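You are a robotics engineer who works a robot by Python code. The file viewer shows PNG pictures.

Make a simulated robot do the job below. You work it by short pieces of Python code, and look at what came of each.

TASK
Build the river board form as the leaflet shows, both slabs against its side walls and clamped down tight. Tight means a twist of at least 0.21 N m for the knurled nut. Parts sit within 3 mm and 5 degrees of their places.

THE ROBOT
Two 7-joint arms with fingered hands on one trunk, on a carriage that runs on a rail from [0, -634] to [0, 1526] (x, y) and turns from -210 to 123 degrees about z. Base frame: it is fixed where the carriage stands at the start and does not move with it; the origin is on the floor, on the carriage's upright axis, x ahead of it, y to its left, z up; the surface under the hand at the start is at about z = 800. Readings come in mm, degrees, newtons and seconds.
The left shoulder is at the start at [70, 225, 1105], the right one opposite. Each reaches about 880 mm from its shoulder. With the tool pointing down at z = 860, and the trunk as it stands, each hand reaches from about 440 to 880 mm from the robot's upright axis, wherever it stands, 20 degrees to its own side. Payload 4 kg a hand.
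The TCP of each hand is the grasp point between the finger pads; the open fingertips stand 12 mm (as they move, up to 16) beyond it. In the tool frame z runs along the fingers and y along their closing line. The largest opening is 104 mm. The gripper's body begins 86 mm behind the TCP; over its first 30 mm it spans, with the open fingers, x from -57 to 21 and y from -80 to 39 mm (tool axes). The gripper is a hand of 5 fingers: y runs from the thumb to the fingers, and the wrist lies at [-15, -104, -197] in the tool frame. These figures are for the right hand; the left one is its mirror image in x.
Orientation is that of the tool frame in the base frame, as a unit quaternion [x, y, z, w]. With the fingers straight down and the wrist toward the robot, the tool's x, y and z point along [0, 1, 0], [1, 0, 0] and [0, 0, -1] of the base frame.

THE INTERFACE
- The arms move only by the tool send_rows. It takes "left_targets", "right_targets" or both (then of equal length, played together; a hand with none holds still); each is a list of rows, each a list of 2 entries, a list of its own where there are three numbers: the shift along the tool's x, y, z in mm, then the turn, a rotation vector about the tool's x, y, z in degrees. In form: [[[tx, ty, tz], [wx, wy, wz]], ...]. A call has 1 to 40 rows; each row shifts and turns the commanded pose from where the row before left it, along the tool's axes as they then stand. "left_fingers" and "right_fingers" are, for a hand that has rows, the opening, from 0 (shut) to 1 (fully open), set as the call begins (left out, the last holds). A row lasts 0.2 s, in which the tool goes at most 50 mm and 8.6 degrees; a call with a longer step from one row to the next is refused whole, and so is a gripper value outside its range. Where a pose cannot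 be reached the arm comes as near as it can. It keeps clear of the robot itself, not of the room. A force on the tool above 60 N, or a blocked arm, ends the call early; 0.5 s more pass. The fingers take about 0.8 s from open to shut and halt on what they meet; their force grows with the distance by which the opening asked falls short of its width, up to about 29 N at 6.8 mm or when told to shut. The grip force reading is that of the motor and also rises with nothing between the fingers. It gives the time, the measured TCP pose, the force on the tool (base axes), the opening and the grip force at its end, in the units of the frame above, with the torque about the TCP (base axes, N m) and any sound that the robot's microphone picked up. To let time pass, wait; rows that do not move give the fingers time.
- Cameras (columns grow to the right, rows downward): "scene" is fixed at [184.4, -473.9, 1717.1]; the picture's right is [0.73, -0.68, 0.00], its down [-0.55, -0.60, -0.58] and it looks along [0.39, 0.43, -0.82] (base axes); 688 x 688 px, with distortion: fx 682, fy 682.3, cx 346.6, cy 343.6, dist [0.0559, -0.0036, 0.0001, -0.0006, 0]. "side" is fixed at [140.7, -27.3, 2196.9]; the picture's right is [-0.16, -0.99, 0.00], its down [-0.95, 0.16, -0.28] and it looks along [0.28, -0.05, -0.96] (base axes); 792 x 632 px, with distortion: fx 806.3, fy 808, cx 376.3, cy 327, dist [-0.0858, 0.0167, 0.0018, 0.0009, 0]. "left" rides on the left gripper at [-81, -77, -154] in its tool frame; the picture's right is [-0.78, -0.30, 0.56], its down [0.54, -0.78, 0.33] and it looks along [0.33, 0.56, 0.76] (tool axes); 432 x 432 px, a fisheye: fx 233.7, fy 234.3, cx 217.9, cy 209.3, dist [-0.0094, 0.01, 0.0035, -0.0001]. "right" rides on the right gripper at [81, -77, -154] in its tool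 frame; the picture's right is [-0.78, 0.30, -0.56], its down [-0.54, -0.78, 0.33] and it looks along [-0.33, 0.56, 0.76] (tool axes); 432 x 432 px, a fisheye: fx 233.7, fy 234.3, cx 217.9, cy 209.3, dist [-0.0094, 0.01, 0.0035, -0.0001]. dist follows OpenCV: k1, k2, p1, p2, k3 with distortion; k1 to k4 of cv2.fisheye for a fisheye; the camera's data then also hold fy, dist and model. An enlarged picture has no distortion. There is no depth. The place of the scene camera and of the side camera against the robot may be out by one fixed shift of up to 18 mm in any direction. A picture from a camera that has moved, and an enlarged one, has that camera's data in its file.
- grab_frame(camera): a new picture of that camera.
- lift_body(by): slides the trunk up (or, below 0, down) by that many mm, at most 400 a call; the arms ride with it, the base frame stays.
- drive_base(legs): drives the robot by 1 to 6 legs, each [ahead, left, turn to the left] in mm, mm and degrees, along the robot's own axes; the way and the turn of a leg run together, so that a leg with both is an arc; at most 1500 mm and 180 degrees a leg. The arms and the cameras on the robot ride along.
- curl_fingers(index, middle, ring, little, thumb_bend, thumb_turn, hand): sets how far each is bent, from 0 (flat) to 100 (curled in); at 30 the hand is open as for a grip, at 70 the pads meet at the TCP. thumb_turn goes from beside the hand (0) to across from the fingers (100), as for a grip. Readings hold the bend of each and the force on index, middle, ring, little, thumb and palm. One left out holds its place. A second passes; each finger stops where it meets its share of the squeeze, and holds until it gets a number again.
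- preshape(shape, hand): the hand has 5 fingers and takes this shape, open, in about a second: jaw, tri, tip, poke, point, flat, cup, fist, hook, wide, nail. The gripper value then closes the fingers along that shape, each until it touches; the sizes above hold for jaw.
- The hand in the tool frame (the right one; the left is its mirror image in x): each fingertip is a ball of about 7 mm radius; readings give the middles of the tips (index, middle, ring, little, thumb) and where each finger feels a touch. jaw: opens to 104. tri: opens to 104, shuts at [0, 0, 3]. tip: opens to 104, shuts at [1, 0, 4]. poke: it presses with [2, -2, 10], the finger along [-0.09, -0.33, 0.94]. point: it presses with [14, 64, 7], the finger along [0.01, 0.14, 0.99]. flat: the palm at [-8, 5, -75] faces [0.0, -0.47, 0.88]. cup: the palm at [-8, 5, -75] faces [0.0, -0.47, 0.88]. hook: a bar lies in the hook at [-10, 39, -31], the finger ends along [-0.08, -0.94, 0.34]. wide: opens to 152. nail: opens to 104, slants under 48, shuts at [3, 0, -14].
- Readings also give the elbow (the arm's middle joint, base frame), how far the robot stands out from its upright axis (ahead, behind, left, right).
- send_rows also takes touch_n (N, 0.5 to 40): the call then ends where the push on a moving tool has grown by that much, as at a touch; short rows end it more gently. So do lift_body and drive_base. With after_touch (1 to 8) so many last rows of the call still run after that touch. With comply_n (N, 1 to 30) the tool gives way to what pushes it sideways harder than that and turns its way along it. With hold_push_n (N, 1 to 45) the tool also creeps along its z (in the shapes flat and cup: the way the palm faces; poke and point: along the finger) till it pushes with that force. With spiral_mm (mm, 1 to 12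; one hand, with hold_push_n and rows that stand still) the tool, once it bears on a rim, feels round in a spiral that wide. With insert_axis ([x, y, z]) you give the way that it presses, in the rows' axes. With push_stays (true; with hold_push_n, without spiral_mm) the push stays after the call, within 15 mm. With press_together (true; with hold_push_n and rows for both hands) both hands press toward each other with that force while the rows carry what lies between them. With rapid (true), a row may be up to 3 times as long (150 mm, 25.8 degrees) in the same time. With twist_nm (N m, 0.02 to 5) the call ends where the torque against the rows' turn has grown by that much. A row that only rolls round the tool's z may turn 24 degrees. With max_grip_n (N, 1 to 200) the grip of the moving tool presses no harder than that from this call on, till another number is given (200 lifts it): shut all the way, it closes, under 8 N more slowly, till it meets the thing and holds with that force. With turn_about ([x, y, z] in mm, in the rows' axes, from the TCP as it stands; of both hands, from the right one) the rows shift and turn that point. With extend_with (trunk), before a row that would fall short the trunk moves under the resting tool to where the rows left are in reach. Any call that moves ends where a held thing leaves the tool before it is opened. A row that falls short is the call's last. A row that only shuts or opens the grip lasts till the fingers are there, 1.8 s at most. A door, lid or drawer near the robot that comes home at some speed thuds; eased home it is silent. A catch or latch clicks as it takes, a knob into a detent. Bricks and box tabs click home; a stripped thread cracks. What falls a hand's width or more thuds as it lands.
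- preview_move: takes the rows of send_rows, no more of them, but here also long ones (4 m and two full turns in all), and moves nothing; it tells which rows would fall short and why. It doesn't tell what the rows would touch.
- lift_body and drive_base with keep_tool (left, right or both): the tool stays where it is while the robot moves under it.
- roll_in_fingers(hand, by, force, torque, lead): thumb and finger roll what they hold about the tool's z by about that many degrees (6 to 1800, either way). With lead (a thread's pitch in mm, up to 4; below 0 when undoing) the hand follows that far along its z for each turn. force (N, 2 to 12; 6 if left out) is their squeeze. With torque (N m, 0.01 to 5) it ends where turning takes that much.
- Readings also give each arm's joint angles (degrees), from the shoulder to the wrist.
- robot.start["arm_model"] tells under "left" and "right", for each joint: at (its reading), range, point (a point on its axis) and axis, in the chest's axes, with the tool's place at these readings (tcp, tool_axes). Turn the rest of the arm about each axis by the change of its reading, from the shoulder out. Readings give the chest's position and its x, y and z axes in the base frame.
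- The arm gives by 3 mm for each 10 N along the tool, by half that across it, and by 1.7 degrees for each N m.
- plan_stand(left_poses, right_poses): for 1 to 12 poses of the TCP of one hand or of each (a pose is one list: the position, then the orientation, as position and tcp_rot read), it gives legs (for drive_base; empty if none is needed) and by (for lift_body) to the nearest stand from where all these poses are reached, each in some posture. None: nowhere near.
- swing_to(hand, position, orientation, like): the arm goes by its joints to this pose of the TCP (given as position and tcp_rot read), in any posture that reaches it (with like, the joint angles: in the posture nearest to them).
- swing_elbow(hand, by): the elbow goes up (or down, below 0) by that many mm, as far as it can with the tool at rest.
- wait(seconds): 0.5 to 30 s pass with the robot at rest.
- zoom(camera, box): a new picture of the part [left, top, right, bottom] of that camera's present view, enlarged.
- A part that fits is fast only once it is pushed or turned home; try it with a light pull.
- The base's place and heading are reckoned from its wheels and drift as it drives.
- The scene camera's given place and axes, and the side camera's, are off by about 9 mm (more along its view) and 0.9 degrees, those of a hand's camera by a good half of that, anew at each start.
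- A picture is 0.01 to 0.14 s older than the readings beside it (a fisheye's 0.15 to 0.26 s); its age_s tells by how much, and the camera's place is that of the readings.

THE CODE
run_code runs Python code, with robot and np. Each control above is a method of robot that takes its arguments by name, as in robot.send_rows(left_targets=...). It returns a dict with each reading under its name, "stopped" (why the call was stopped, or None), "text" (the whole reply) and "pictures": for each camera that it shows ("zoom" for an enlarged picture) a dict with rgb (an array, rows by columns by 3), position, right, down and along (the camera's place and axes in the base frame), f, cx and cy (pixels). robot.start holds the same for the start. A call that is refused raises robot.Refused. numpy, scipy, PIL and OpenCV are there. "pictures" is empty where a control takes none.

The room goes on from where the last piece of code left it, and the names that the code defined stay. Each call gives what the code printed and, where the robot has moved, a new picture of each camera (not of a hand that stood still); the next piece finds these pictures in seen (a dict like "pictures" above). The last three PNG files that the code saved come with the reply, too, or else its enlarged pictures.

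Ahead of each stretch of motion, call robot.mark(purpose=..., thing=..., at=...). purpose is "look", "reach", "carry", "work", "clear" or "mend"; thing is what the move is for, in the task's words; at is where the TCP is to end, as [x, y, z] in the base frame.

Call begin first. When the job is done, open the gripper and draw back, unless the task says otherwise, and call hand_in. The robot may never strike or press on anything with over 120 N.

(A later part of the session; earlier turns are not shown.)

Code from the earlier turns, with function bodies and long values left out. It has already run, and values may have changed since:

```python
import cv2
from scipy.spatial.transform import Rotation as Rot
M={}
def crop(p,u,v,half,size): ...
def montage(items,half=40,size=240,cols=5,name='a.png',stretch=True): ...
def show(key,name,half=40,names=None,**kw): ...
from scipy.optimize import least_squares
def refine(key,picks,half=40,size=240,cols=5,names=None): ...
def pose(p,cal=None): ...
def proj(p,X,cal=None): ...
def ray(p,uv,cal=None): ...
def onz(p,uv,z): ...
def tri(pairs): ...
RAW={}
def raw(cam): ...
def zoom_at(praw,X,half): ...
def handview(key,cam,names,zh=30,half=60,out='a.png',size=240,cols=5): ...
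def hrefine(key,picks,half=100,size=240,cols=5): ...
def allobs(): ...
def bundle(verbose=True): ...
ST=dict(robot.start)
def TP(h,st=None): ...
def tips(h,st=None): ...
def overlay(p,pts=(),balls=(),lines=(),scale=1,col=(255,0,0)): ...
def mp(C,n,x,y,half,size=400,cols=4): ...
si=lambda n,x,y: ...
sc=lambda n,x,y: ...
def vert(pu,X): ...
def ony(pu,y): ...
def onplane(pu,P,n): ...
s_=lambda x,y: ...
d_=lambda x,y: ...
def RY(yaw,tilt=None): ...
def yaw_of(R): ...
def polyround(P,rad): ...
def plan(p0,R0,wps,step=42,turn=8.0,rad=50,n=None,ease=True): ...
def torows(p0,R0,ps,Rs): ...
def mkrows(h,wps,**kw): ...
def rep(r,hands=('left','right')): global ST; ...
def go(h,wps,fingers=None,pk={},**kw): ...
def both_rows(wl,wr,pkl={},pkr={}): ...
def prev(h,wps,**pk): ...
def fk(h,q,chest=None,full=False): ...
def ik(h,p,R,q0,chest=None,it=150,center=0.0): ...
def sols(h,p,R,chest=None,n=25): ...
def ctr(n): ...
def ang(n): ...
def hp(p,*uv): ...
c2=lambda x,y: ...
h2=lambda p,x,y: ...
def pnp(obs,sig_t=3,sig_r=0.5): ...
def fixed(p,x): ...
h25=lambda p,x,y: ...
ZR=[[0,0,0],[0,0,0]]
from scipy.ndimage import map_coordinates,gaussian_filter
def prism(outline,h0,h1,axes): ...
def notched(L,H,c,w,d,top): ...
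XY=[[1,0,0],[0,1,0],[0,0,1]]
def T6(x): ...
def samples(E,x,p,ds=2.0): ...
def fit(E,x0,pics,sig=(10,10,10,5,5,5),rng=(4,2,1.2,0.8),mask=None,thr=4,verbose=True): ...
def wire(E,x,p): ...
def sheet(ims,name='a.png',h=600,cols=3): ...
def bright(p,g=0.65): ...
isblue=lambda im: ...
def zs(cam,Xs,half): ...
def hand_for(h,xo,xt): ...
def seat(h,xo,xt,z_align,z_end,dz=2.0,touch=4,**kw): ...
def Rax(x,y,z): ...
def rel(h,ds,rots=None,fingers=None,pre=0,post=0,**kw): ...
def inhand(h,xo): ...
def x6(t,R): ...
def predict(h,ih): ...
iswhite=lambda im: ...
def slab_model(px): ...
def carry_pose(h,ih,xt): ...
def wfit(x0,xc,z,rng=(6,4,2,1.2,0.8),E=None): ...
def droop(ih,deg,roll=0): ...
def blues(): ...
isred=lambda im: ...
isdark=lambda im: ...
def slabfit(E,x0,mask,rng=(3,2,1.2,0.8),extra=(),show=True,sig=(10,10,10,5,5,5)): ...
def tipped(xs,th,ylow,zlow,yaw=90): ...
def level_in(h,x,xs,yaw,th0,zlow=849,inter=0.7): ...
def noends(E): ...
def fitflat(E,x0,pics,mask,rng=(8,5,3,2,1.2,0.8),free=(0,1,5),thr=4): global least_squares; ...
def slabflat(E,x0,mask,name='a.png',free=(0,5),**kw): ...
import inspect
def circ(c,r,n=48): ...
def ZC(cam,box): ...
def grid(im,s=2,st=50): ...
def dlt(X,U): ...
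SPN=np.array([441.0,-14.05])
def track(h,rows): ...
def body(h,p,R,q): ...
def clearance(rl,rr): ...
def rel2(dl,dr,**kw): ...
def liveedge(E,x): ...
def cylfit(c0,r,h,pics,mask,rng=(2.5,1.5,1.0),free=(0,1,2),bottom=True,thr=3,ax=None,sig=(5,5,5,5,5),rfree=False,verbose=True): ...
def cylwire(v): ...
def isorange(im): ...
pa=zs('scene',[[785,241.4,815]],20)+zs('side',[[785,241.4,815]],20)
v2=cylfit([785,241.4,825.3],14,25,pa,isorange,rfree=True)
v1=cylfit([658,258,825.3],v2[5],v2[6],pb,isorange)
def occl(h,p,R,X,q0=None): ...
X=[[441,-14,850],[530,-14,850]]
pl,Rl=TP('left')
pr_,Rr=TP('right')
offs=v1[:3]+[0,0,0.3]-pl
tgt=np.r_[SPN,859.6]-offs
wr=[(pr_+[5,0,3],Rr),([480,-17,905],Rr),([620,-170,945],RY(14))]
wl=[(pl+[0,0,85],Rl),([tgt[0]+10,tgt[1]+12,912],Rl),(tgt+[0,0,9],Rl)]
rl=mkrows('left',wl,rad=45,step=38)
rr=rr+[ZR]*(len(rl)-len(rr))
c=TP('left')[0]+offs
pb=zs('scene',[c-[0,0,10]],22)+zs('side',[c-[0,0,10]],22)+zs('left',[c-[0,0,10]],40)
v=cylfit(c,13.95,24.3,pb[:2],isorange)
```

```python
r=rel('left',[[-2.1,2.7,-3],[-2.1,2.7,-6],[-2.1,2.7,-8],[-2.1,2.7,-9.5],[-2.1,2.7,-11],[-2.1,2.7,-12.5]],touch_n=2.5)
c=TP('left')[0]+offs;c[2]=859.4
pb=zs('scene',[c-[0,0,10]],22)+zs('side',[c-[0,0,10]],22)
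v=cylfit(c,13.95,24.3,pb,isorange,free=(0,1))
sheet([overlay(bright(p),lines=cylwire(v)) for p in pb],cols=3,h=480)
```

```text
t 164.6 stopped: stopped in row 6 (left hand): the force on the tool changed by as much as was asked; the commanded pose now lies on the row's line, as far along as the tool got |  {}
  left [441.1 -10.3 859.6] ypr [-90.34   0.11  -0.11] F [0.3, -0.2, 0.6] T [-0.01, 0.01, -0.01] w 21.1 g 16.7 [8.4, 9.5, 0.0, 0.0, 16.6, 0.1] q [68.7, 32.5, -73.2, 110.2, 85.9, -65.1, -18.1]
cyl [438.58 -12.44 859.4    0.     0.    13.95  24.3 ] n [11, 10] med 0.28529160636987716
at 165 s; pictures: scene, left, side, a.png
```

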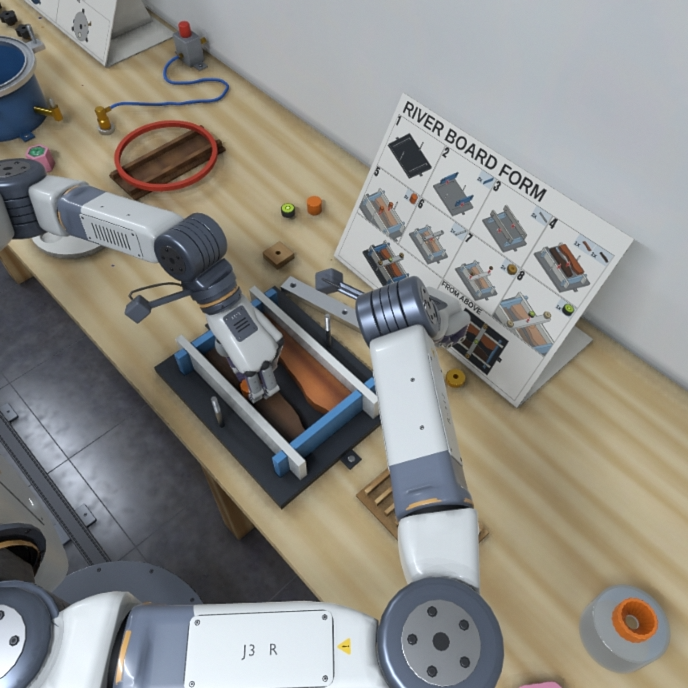

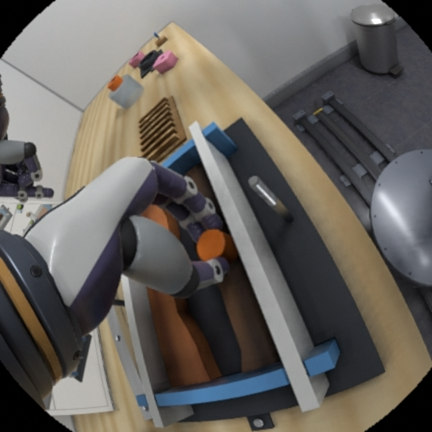

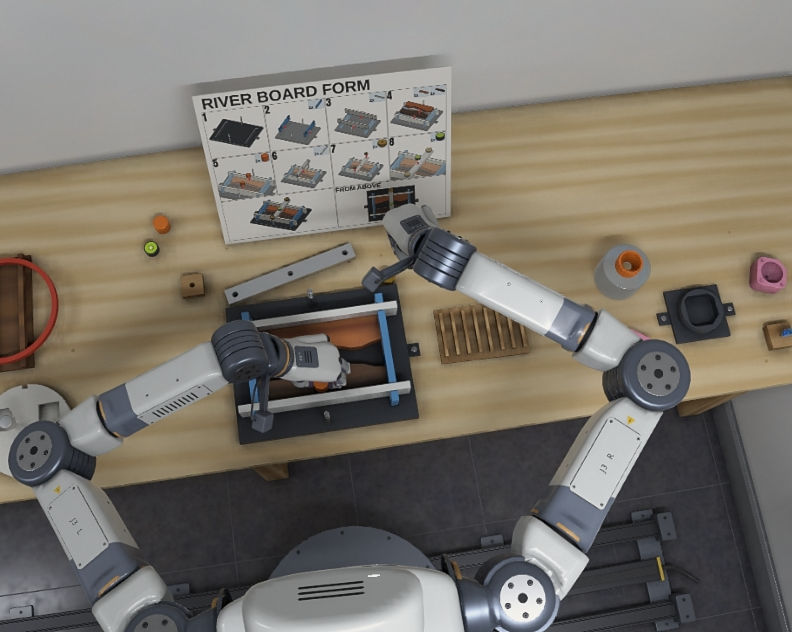

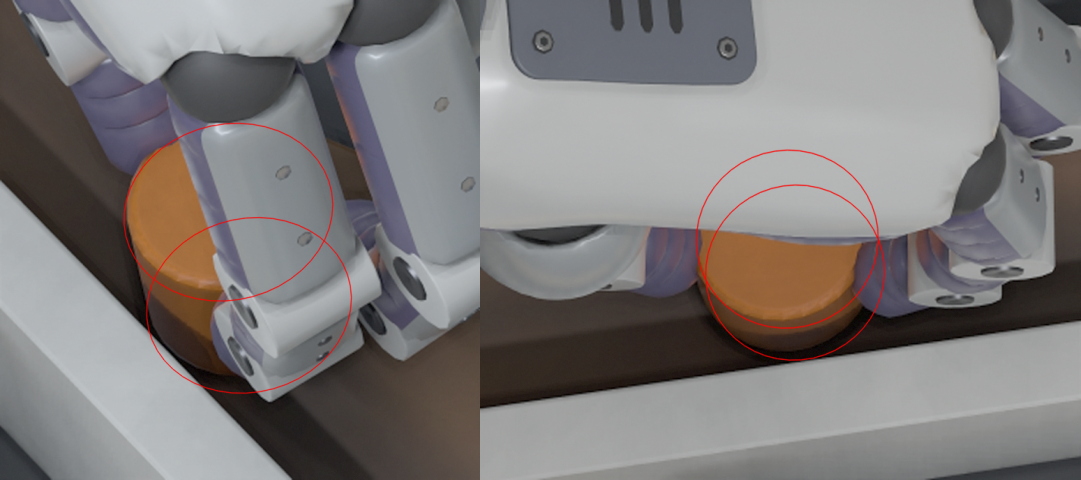

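```python
r=rel('left',[[0.1,-0.9,0.1],[0.2,-1.7,0.1]])
print(TP('left')[0]+offs)
a=dict(seen['scene'],cam='scene');b=dict(seen['side'],cam='side')
for ua,ub in(((403,94),(193,95)),((334,260),(226,245))):
    print(tri([(a,ua),(b,ub)]))
for yw in (0,15,25):
    print(yw,ik('left',np.array([785,241,823.]),RY(yw),[80,30,-70,70,60,-70,30]))
```

```text
t 165.2 stopped: None |  {}
  left [440.8 -11.9 858.1] ypr [-90.34   0.11  -0.11] F [0.4, 1.6, 1.1] T [-0.01, -0.03, -0.01] w 21.1 g 17.2 [8.4, 9.4, 0.0, 0.0, 16.9, 0.0] q [68.7, 32.2, -73.3, 110.0, 85.7, -65.0, -18.0]
[440.34 -13.86 858.64]
(array([ 881.99,  125.77, 1064.37]), [np.float64(2.108229834794663), np.float64(2.108229834794783)])
(array([735.  , 130.36, 792.1 ]), [np.float64(1.3587929099338014), np.float64(1.3587929099340925)])
0 (array([ 74.53,  25.46, -70.85,  48.87,  56.27, -55.74,  25.8 ]), np.float64(0.028045597201347028))
15 (array([ 75.36,  23.4 , -73.19,  49.41,  47.22, -61.59,  45.84]), np.float64(0.0008563055211446068))
25 (array([ 76.  ,  20.93, -74.1 ,  47.51,  42.96, -66.32,  56.65]), np.float64(0.012177345016442858))
at 165 s; pictures: scene, side
```

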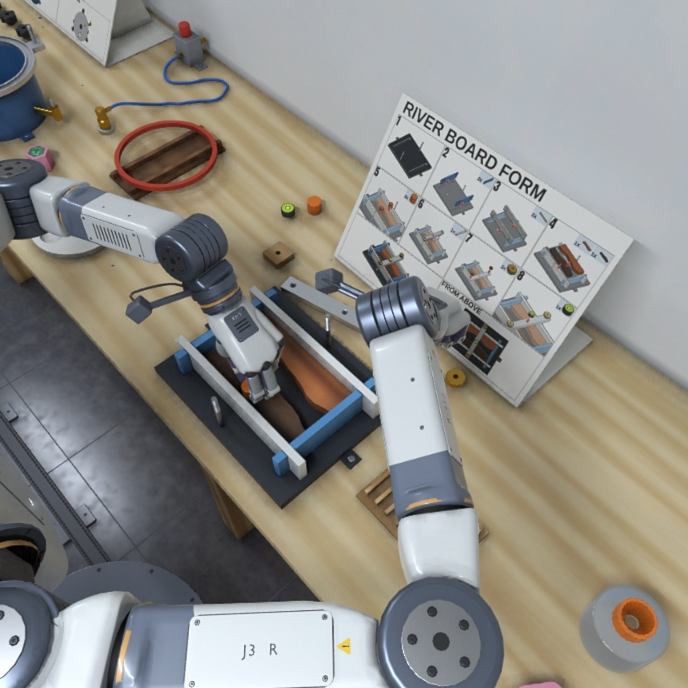

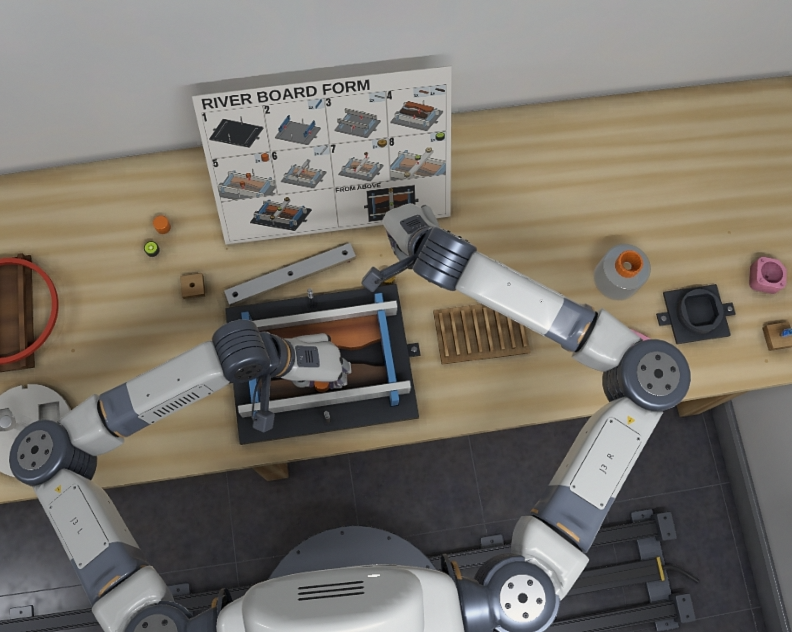

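```python
pl,Rl=TP('left');R12=RY(12)
g2=np.r_[v2[:2],822.0]-R12.apply([0,1.5,0])
robot.mark(purpose='reach',thing='second spacer',at=g2.tolist())
wl=[(pl+[0,0,50],Rl),([g2[0]-25,g2[1]-15,900],R12),(g2+[0,0,22],R12)]
rows=[ZR]+mkrows('left',wl,rad=32,step=42,turn=8.2);print(len(rows))
clearance(rows,[ZR]*len(rows))
r=rep(robot.send_rows(left_targets=rows,left_fingers=0.39),['left'])
pb=zs('scene',[[441,-14,850]],22)+zs('side',[[441,-14,850]],22)
vn=cylfit([440.5,-14,859.3],13.95,24.3,pb,isorange,bottom=False,free=(0,1))
pa=zs('scene',[[775,245,830]],35)+zs('side',[[775,245,830]],35)
sheet([overlay(bright(p),lines=cylwire(vn)) for p in pb]+[overlay(bright(p),lines=cylwire(v2),balls=[(t,7) for t in tips('left')[[0,1,4]]]) for p in pa],cols=2,h=480)
print(g2,tips('left'))
```

```text
19
clear [108.  99.  80.  78.  87. 103. 122. 144. 157. 154. 155. 161. 172. 189. 211. 228. 252. 258. 262.] 
 [ 77.  25. -73.  51.  50. -62.  42.] [ 93.  46. -87. 100.  68. -66.  44.]
t 170.2 stopped: None |  {}
  left [783.2 240.5 845.9] ypr [11.86  0.39 -0.12] F [0.7, 0.2, -0.5] T [0.02, -0.06, -0.01] w 40.8 g 0.1 [0.1, 0.1, 0.0, 0.0, 0.0, 0.0] q [76.4, 24.7, -71.0, 51.7, 48.9, -63.6, 41.5]
cyl [439.9  -12.58 859.3    0.     0.    13.95  24.3 ] n [37, 40] med 0.12060953597676097
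[783.9  241.07 822.  ] [[811.14 238.19 842.11]
 [807.76 255.26 841.4 ]
 [772.24 263.48 901.23]
 [767.65 274.88 907.44]
 [754.72 234.93 842.91]]
at 170 s; pictures: scene, left, side, a.png
```

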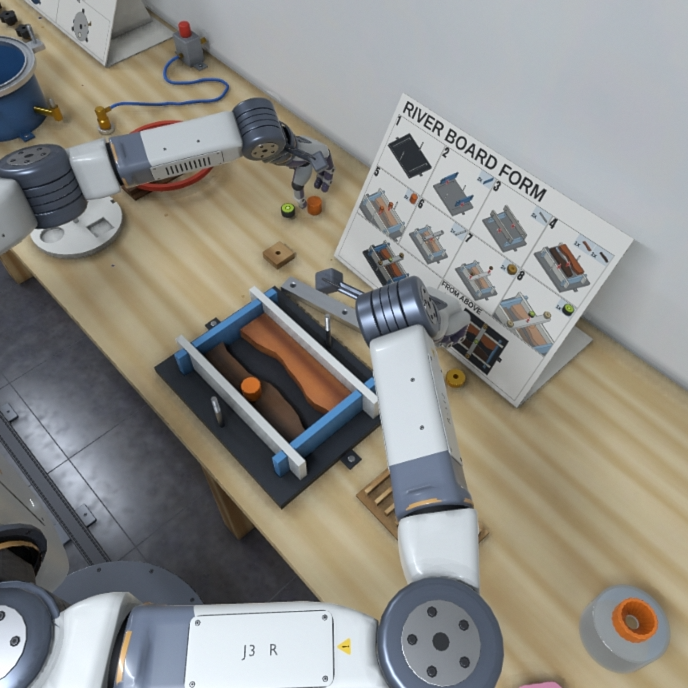

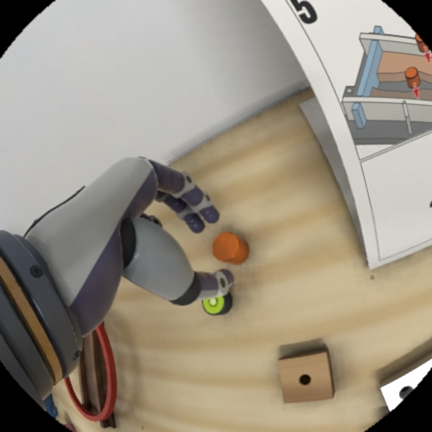

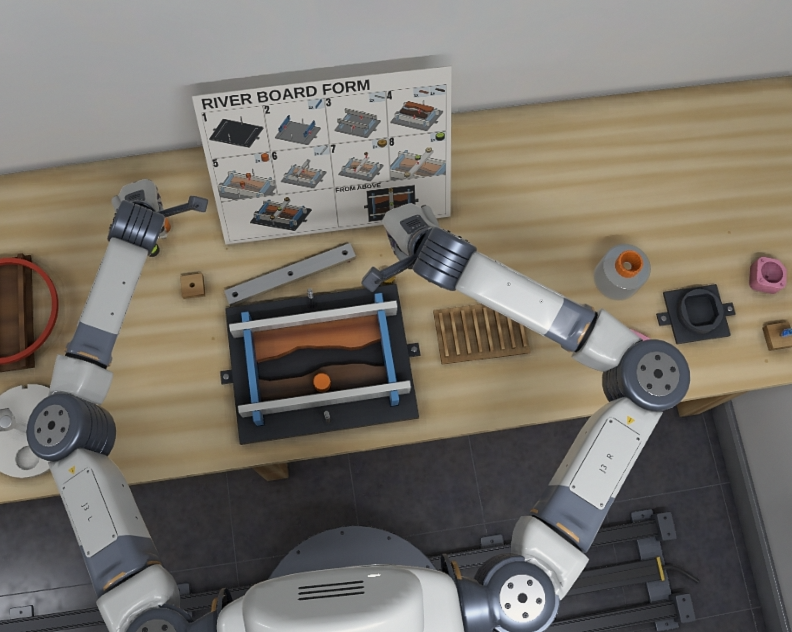

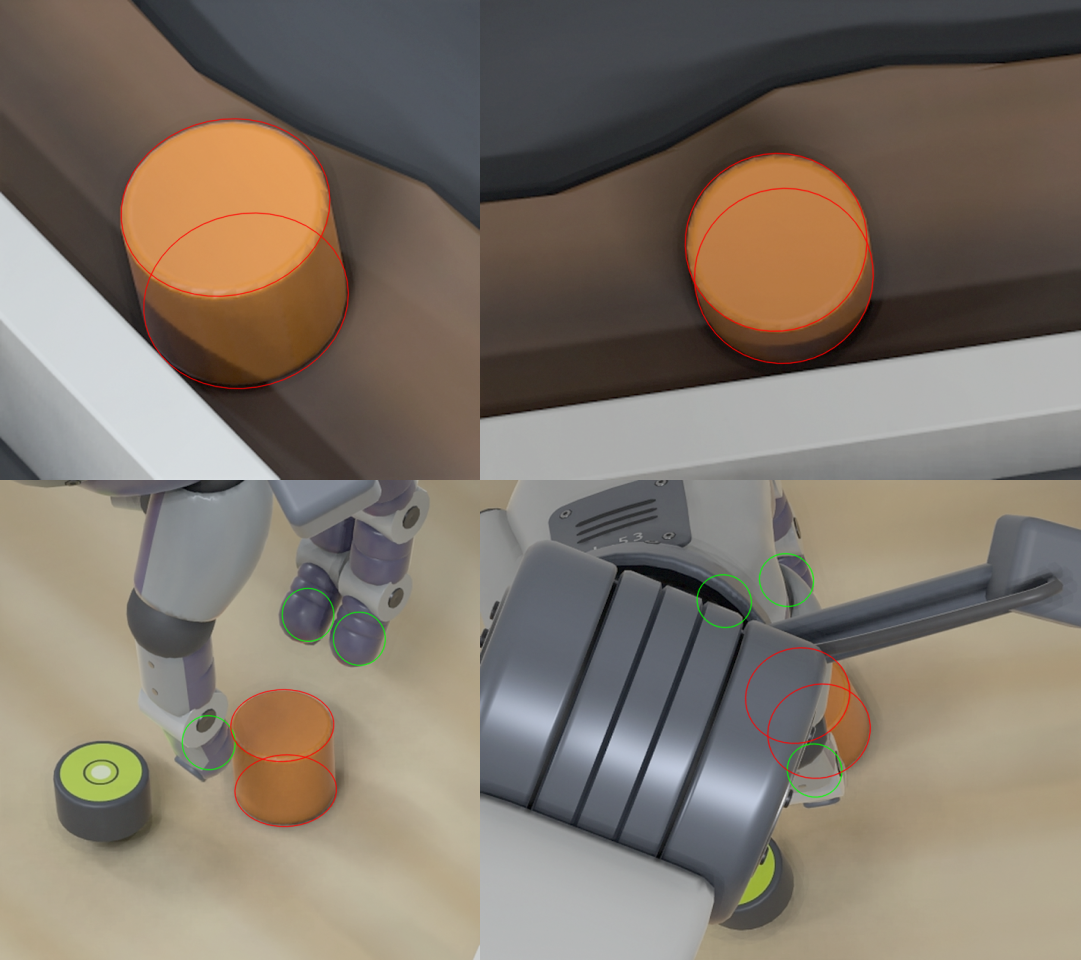

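```python
r=rel('left',[[0.6,0.4,-6],[0.7,0.5,-14],[0.7,0.5,-20],[0.7,0.5,-23.5]])
r=rep(robot.send_rows(left_targets=[ZR]*4,left_fingers=0,max_grip_n=14),['left'])
pa=zs('scene',[[785,241,815]],22)+zs('side',[[785,241,815]],22)+zs('left',[[785,241,815]],40)
v=cylfit(v2[:3],13.95,24.01,pa[:1]+pa[2:],isorange,free=(0,1))
sheet([overlay(bright(p),lines=cylwire(v)) for p in pa],cols=3,h=480)
pl,Rl=TP('left');print(Rl.inv().apply(v[:3]-pl),r['left_fingertips'])
```

```text
t 171.4 stopped: None |  {}
  left [782.9 240.2 822.3] ypr [11.93  0.32 -0.03] F [1.3, -0.4, 0.4] T [0.01, -0.03, -0.02] w 40.8 g 0.0 [0.0, 0.1, 0.0, 0.0, 0.0, 0.0] q [74.7, 24.0, -72.2, 49.8, 48.5, -60.5, 42.0]
t 173.3 stopped: None |  {'left_mean force': [0.02, -0.14, 0.18], 'right_mean force': [0.04, 0.1, 0.12]}
  left [782.8 240.5 822.2] ypr [11.93  0.32 -0.03] F [0.0, -0.8, 0.1] T [-0.02, 0.01, -0.02] w 21.1 g 14.1 [5.8, 6.4, 0.1, 0.0, 12.4, 0.0] q [74.7, 24.0, -72.2, 49.8, 48.5, -60.5, 42.0]
cyl [784.48 239.48 825.04   0.     0.    13.95  24.01] n [27, 47] med 0.14088299242021135
[-1.34  1.41 -2.85] [[-9.5, 17.9, 2.9], [9.2, 16.1, 3.6], [25.0, -6.3, -63.0], [36.2, -7.2, -68.7], [0.0, -18.5, 3.3]]
at 173 s; pictures: scene, left, side, a.png
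```

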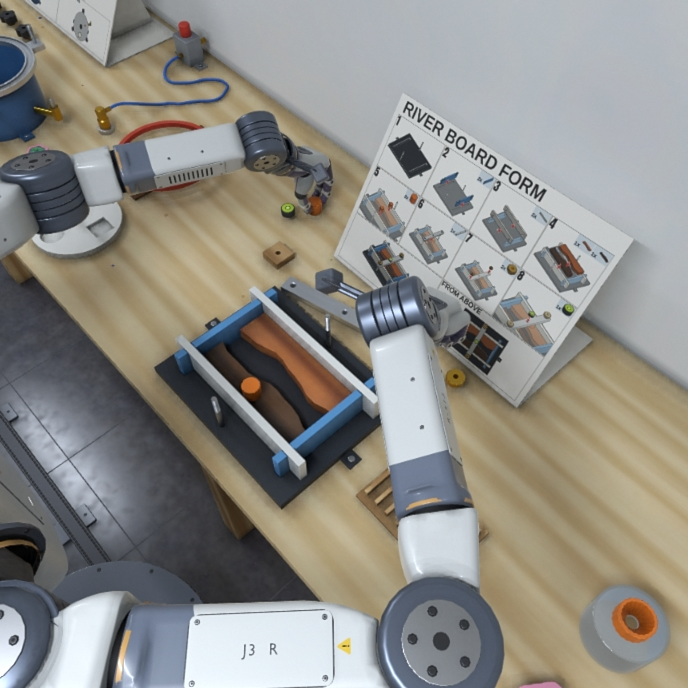

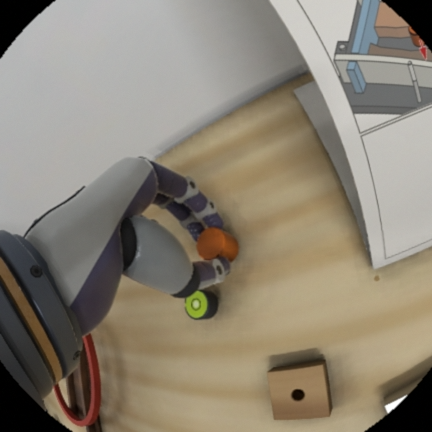

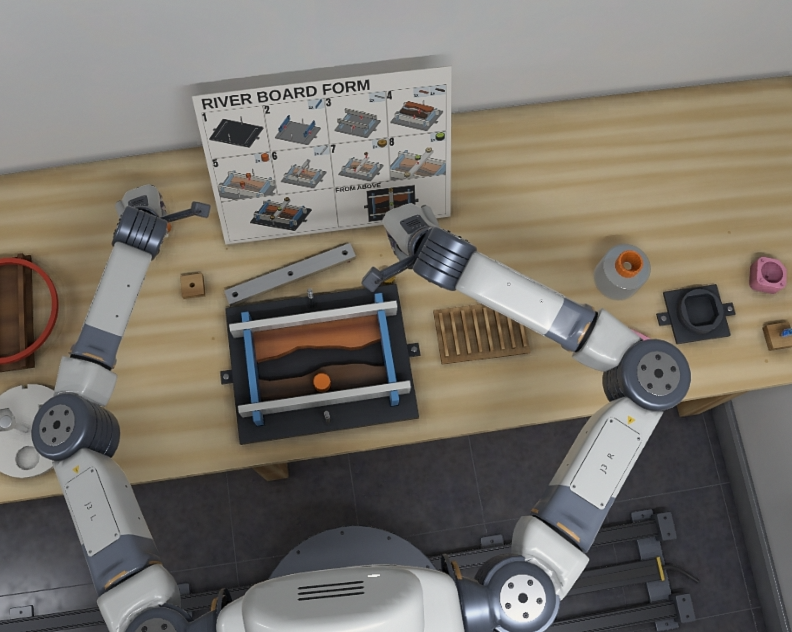

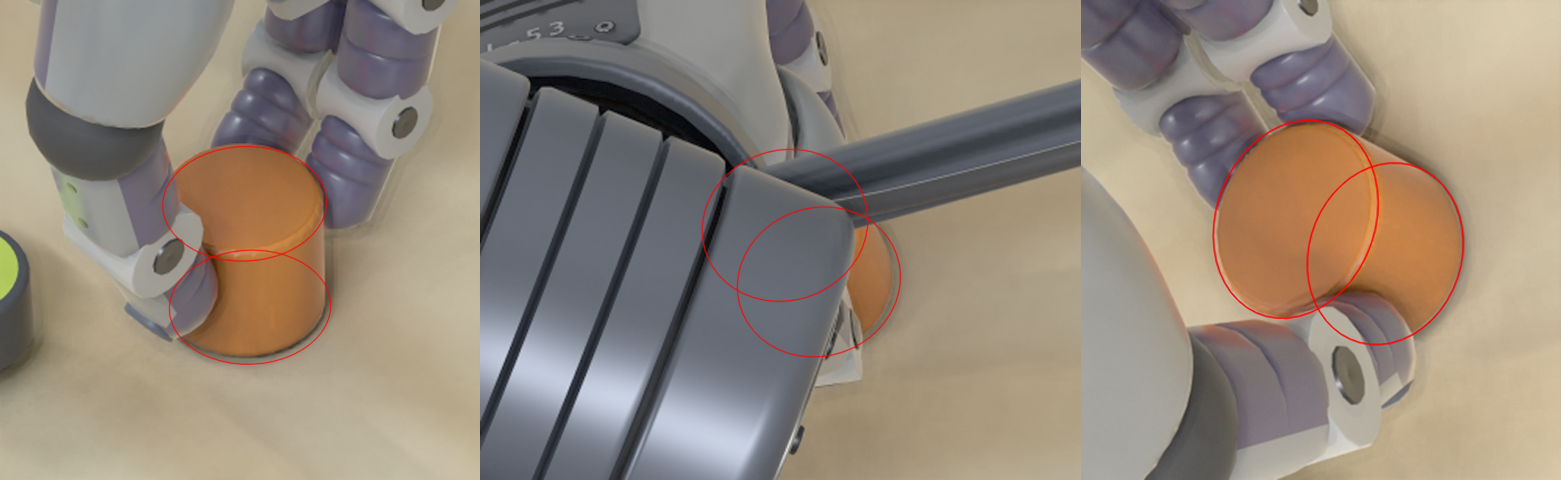

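```python
ihs=np.array([-0.6,1.7,-2.8]);Rn=RY(-90)
tgt=np.array([529.5,-14.05,859.4])-Rn.apply(ihs);print(tgt)
pl,Rl=TP('left')
wl=[(pl+[0,0,80],Rl),([tgt[0]+8,tgt[1]+14,918],Rn),(tgt+[0,0,8],Rn)]
rows=mkrows('left',wl,rad=35,step=40,turn=8.2);print(len(rows))
clearance(rows,[ZR]*len(rows))
robot.mark(purpose='carry',thing='second spacer onto the red slab',at=tgt.tolist())
r=rep(robot.send_rows(left_targets=rows),['left'])
pl,Rl=TP('left');c=pl+Rl.apply(ihs);print(c)
pb=zs('scene',[c-[0,0,10]],22)+zs('side',[c-[0,0,10]],22)+zs('left',[c-[0,0,10]],40)
v=np.r_[c,0,0,13.95,24.3]
sheet([overlay(bright(p),lines=cylwire(v)) for p in pb],cols=3,h=480)
```

```text
[530.1  -12.35 856.6 ]
19
clear [260. 263. 261. 246. 226. 207. 191. 179. 170. 163. 159. 157. 142. 118.  94.  82.  73.  83.  81.] 
 [ 70.  25. -69.  90.  91. -70. -32.] [ 93.  46. -87. 100.  67. -66.  45.]
t 177.6 stopped: None |  {}
  left [531.  -11.8 862.2] ypr [-89.77  -0.46  -0.11] F [0.4, -0.2, -0.3] T [-0.04, -0.03, 0.01] w 21.1 g 14.2 [6.5, 6.6, 0.0, 0.0, 12.2, 0.1] q [69.2, 25.4, -68.6, 90.2, 89.7, -69.4, -32.3]
[530.38 -13.5  865.  ]
at 178 s; pictures: scene, left, side, a.png
```

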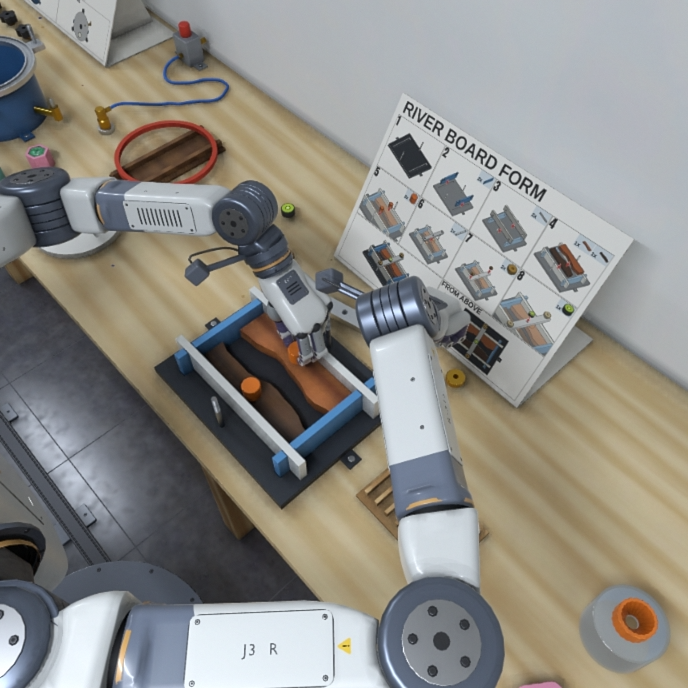

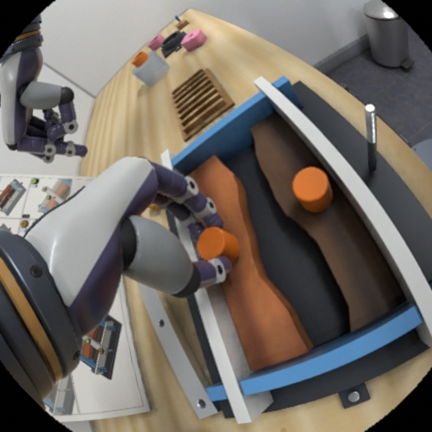

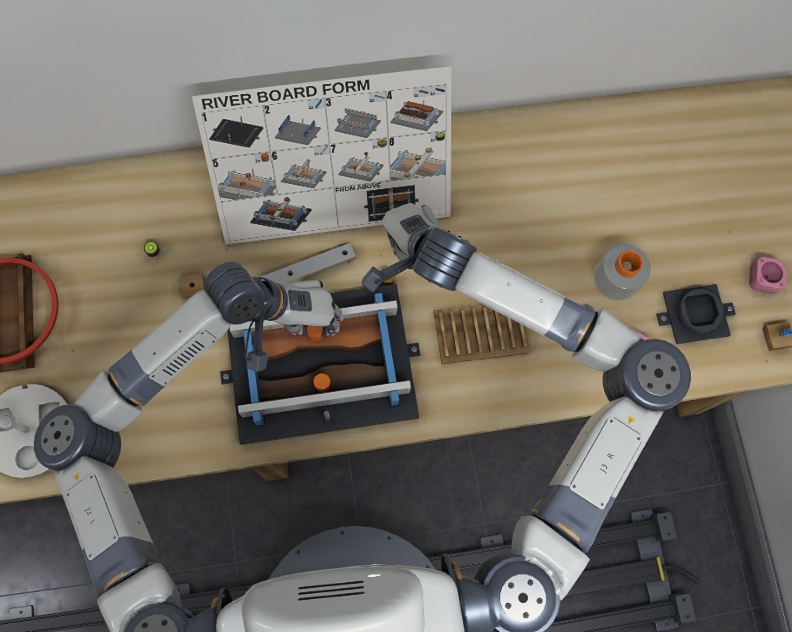

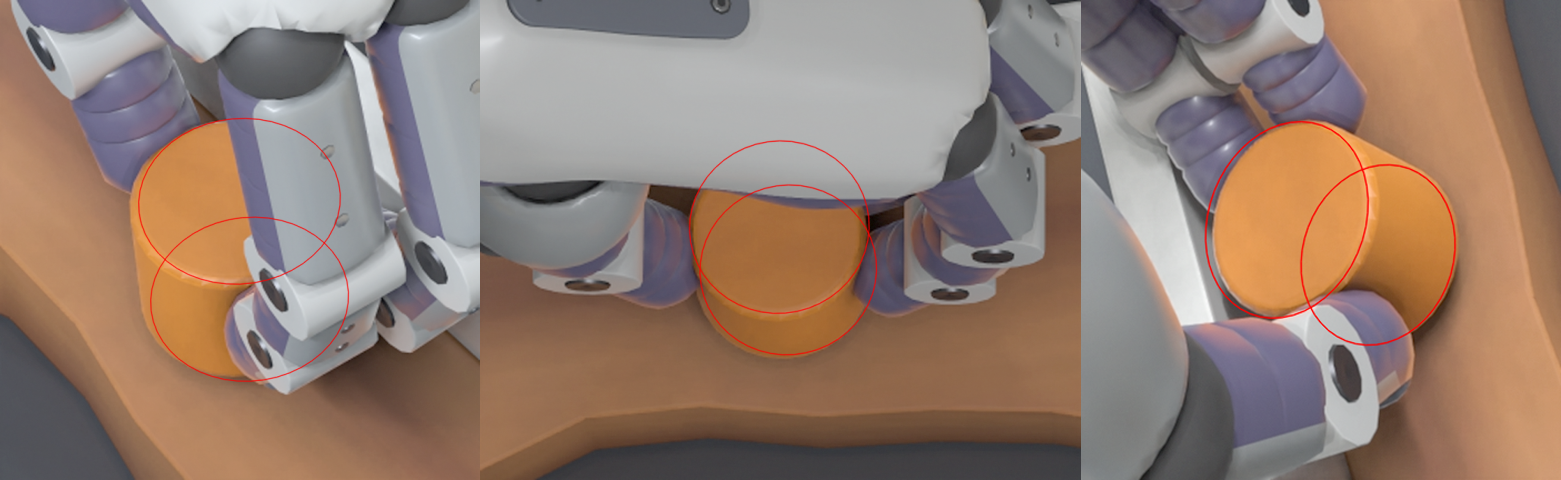

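```python
r=rel('left',[[0.4,-1.0,-2],[0.4,-1.0,-4],[0.4,-1.0,-5.5],[0.4,-1.0,-7],[0.4,-1.0,-8.5],[0.4,-1.0,-10]],touch_n=2.5)
pl,Rl=TP('left');c=pl+Rl.apply(ihs)+[-1.1,0.5,0];print(c);c[2]=859.3
pb=zs('scene',[c-[0,0,10]],22)+zs('side',[c-[0,0,10]],22)
v=np.r_[c,0,0,13.95,24.3]
sheet([overlay(bright(p),lines=cylwire(v)) for p in pb],cols=3,h=480)
```

```text
t 179.2 stopped: stopped in row 6 (left hand): the force on the tool changed by as much as was asked; the commanded pose now lies on the row's line, as far along as the tool got |  {}
  left [532.6 -13.4 856.5] ypr [-89.77  -0.46  -0.11] F [1.0, 0.4, 0.4] T [-0.03, -0.03, 0.01] w 21.1 g 14.0 [6.8, 6.9, 0.0, 0.1, 12.7, 0.0] q [68.7, 25.1, -68.7, 89.7, 89.4, -69.1, -32.7]
[530.88 -14.6  859.3 ]
at 179 s; pictures: scene, left, side, a.png
```

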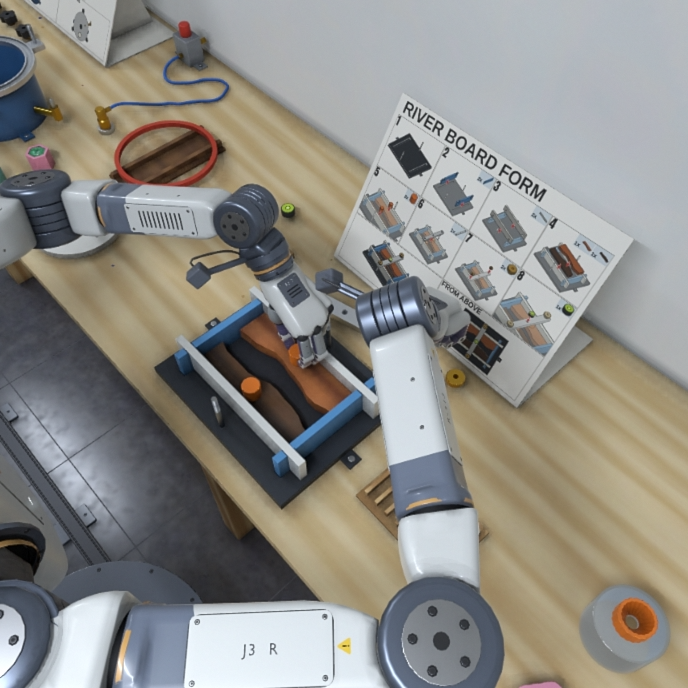

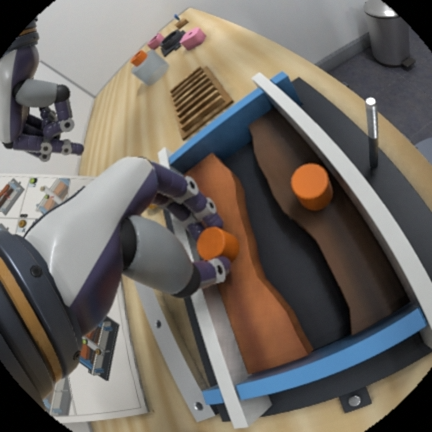

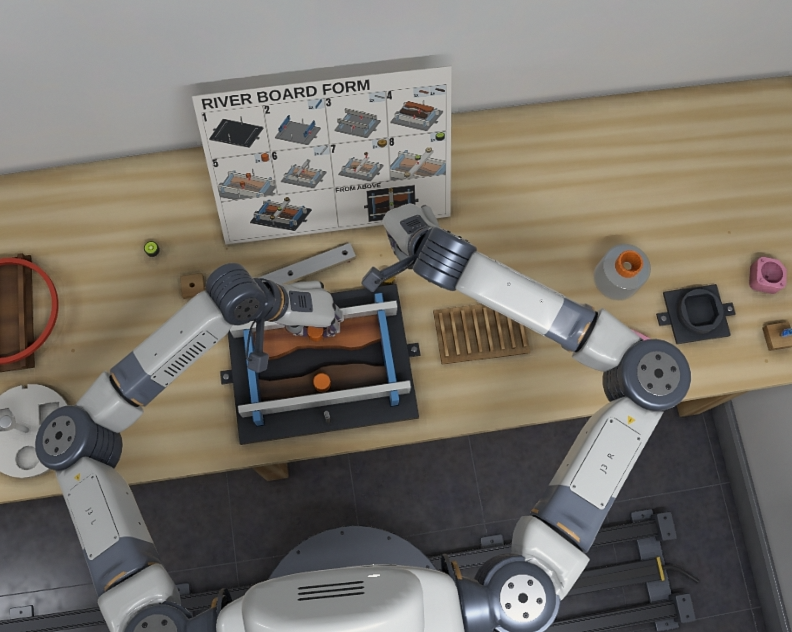

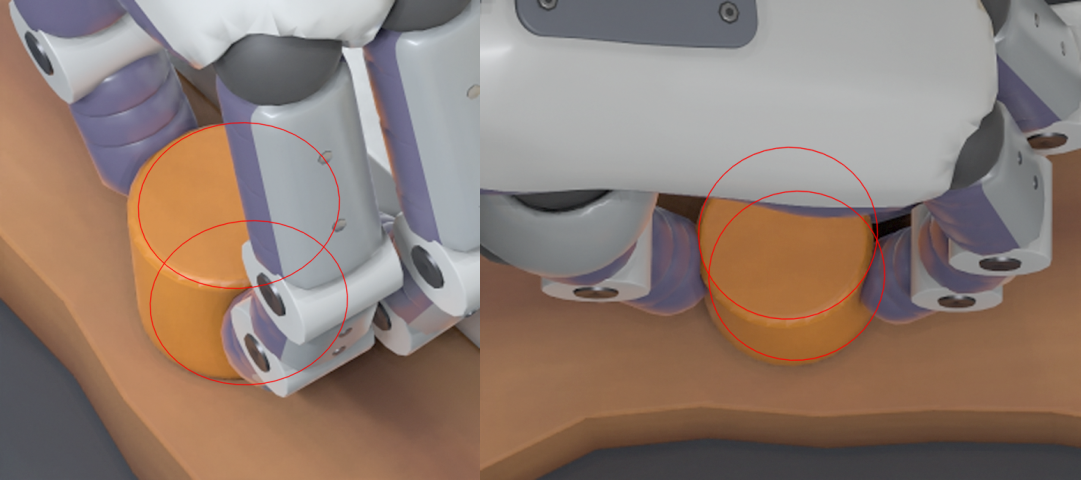

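```python
print(type(M['scene0']),M['scene0'].keys() if isinstance(M['scene0'],dict) else len(M['scene0']))
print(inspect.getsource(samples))
def crop(p,X,half,scale=1):
    u,v=proj(p,np.array(X,float));u0,v0=int(round(u-half)),int(round(v-half));q=dict(p);im=p['rgb'][v0:v0+2*half,u0:u0+2*half]
    if scale!=1: im=cv2.resize(im,None,fx=scale,fy=scale,interpolation=cv2.INTER_CUBIC)
    q['rgb']=im;q['cx']=(p['cx']-u0+.5)*scale-.5;q['cy']=(p['cy']-v0+.5)*scale-.5;q['f']=p['f']*scale
    if 'fy' in p:q['fy']=p['fy']*scale
    return q
print(M['scene0']['rgb'].shape,M['scene0']['f'],M['side0']['rgb'].shape)
```

```text
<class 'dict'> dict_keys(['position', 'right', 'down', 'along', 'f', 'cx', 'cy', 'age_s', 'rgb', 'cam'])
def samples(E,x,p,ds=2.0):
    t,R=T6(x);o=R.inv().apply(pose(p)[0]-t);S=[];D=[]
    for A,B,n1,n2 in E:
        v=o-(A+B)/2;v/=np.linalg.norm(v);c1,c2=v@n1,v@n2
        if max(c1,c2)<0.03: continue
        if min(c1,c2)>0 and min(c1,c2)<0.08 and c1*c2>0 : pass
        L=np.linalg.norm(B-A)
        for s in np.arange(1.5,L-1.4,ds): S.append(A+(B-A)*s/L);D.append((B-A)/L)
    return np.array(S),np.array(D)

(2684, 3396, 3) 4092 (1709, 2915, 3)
at 179 s; pictures: none, as the robot has not moved
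```

```python
def boxE(L,W,H): return prism([[-L/2,-W/2],[L/2,-W/2],[L/2,W/2],[-L/2,W/2]],0,H,XY)
def fitdims(x0,d0,pics):
    best=None
    x=np.array(x0,float);d=list(d0)
    return x,d
xb=np.array([655.4,17.7,800.6,0,0,-76.3]);BAR=boxE(240,30,14.6)
t,R=T6(xb)
pics=[crop(M[k],t+R.apply([s,0,8]),130,2) for k in('scene0','side0') for s in(-100,0,100)]
def barw(x,p,E=None):
    t,R=T6(x);return wire(E or BAR,x,p)+[R.apply(circ([s,0,14.6],rr,24))+t for s in(-105.7,0,105.7) for rr in(6,)]
sheet([overlay(bright(p),lines=barw(xb,p)) for p in pics],cols=3,h=520)
pn=[crop(M[k],X,80,3) for k in('scene0','side0') for X in([624.3,-153.9,810],[693.3,-193.4,810],[739.2,262.5,812])]
sheet([bright(p)['rgb'] for p in pn],cols=3,h=480,name='b.png')
```

```text
at 179 s; pictures: a.png, b.png
```

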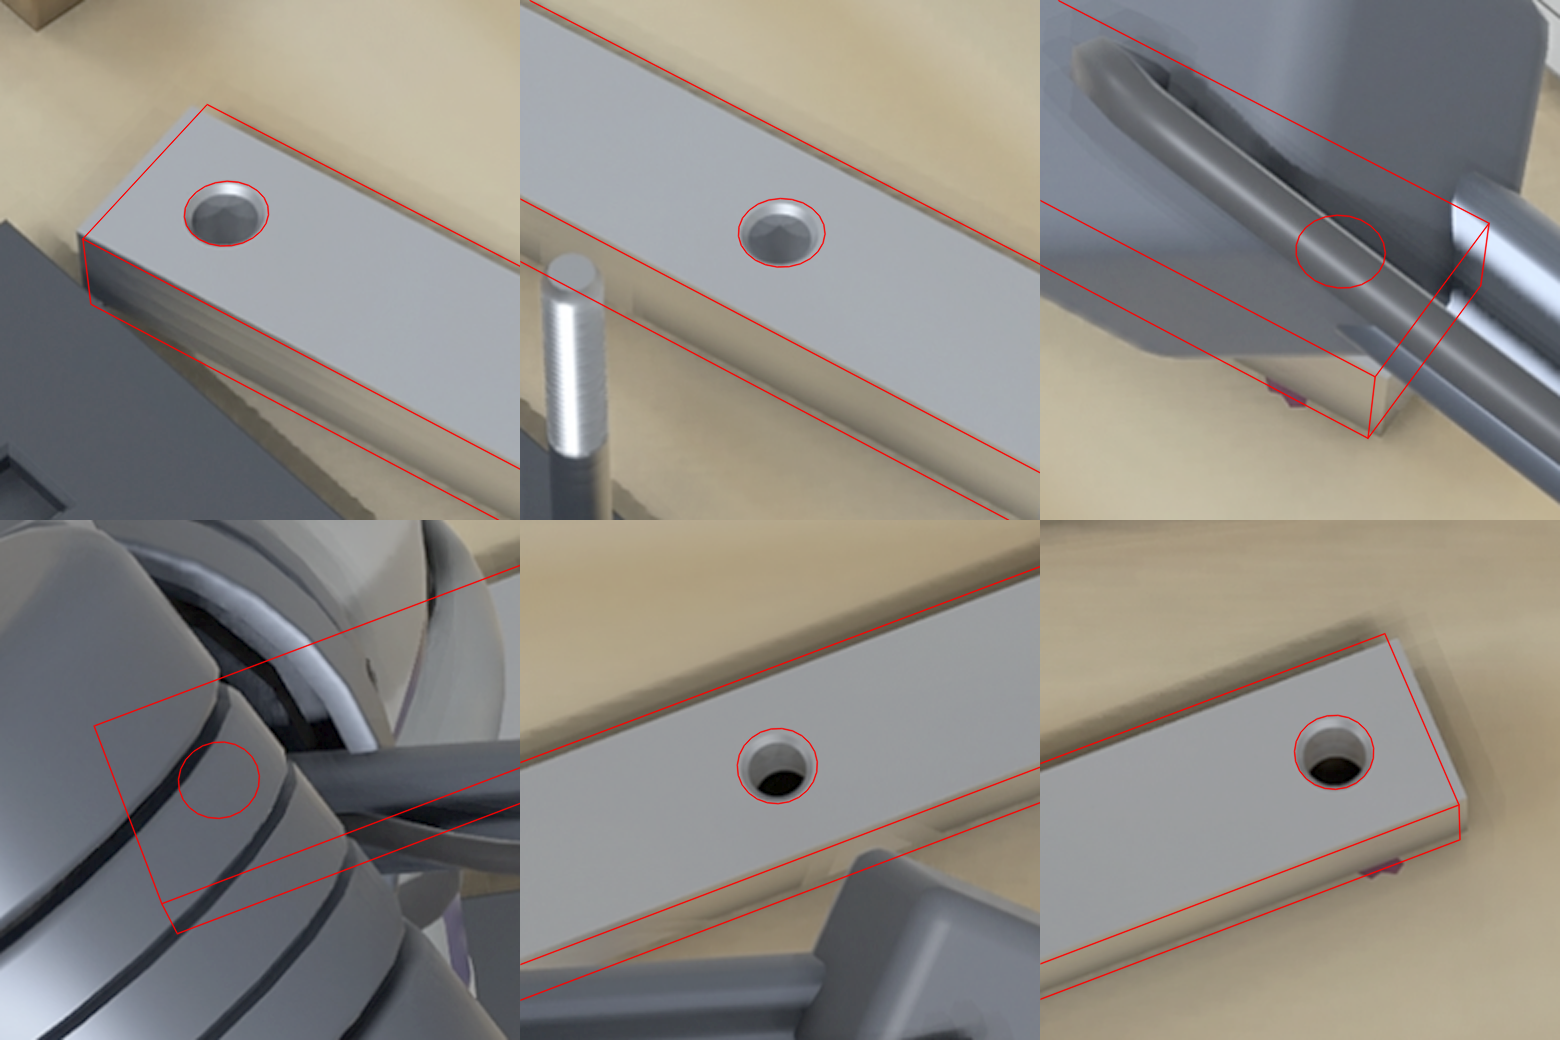

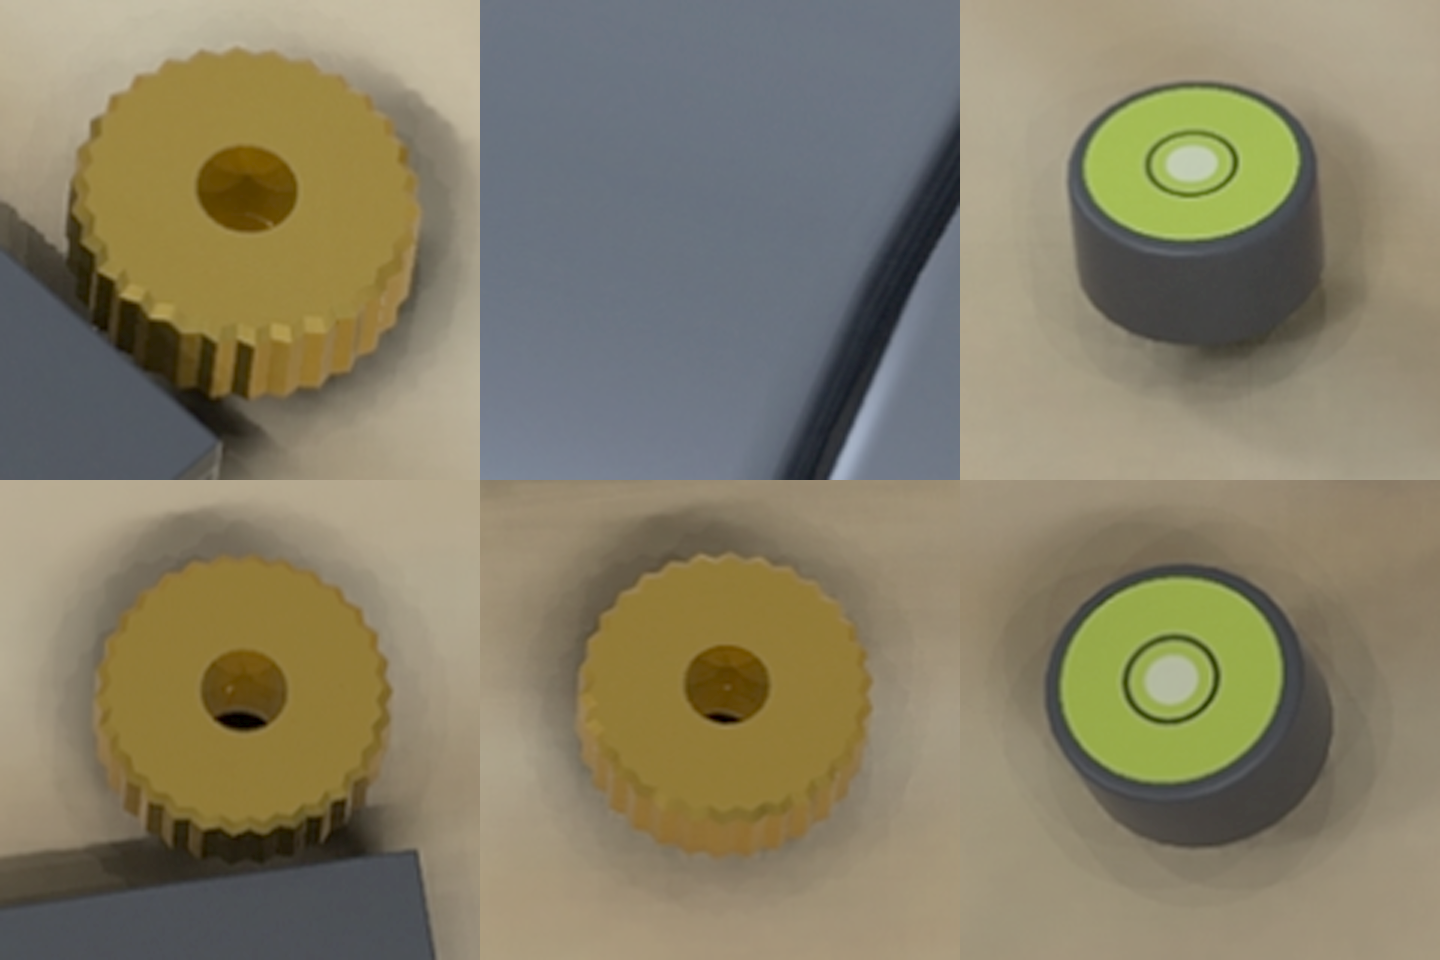

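```python
BAR=boxE(243,28,14)
xb=np.array([655.3,17.7,801.1,0,0,-76.3]);t,R=T6(xb)
pics=[crop(M[k],t+R.apply([s,0,8]),130,1) for k,s in(('scene0',-100),('scene0',0),('side0',0),('side0',100))]
def isgrey(im):
    f=im.astype(int);return (abs(f[...,0]-f[...,2])<22)&(f.mean(2)>95)
xb=fitflat(BAR,xb,pics,isgrey,rng=(2,1.2,0.8),free=(0,1,2,5))
def barw(x,p,E=None):
    t,R=T6(x);return wire(E or BAR,x,p)+[R.apply(circ([s,0,14],rr,24))+t for s in(-105.7,0,105.7) for rr in(6,)]
pl,Rl=TP('left');pr_,Rr=TP('right');RL=RY(-30)
lv=np.array([739.2,262.5,823.]);gl=lv-RL.apply([-0.4,1.5,0])
wl=[(pl+[0,0,58],Rl),([gl[0]-12,gl[1]-14,905],RL),([gl[0],gl[1],848],RL)]
Rb=RY(xb[5]+90);gb=np.r_[xb[:2],813.5]+Rb.apply([0,2,0])
wr=[([gb[0],gb[1]-25,935],Rb),(gb+[0,0,70],Rb),(gb+[0,0,24],Rb)]
rl=[ZR]+mkrows('left',wl,rad=32,step=42,turn=8.2);rr0=mkrows('right',wr,rad=40,step=40)
for d in(6,7,8):
    rr=[ZR]*d+rr0;n=max(len(rl),len(rr));print(d,len(rl),len(rr));clearance(rl+[ZR]*(n-len(rl)),rr+[ZR]*(n-len(rr)))
```

```text
fit [655.15  17.71 801.03   0.     0.   -76.31] n [79, 83, 81, 75] med 0.006915709574348675
6 14 15
clear [ 80.  79.  67.  74. 109. 147. 175. 175. 157. 140. 122. 113. 111. 112. 112.] 
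 [ 72.  36. -64.  58.  78. -58. -14.] [ 84.  16. -94.  79.  54. -62.  60.]
7 14 16
clear [ 80.  79.  67.  74. 109. 147. 186. 200. 194. 178. 160. 145. 128. 116. 112. 112.] 
 [ 72.  36. -64.  58.  78. -58. -14.] [ 84.  16. -94.  79.  54. -62.  60.]
8 14 17
clear [ 80.  79.  67.  74. 109. 147. 186. 211. 220. 215. 197. 182. 162. 135. 116. 112. 112.] 
 [ 72.  36. -64.  58.  78. -58. -14.] [ 84.  16. -94.  79.  54. -62.  60.]
at 179 s; pictures: none, as the robot has not moved
```

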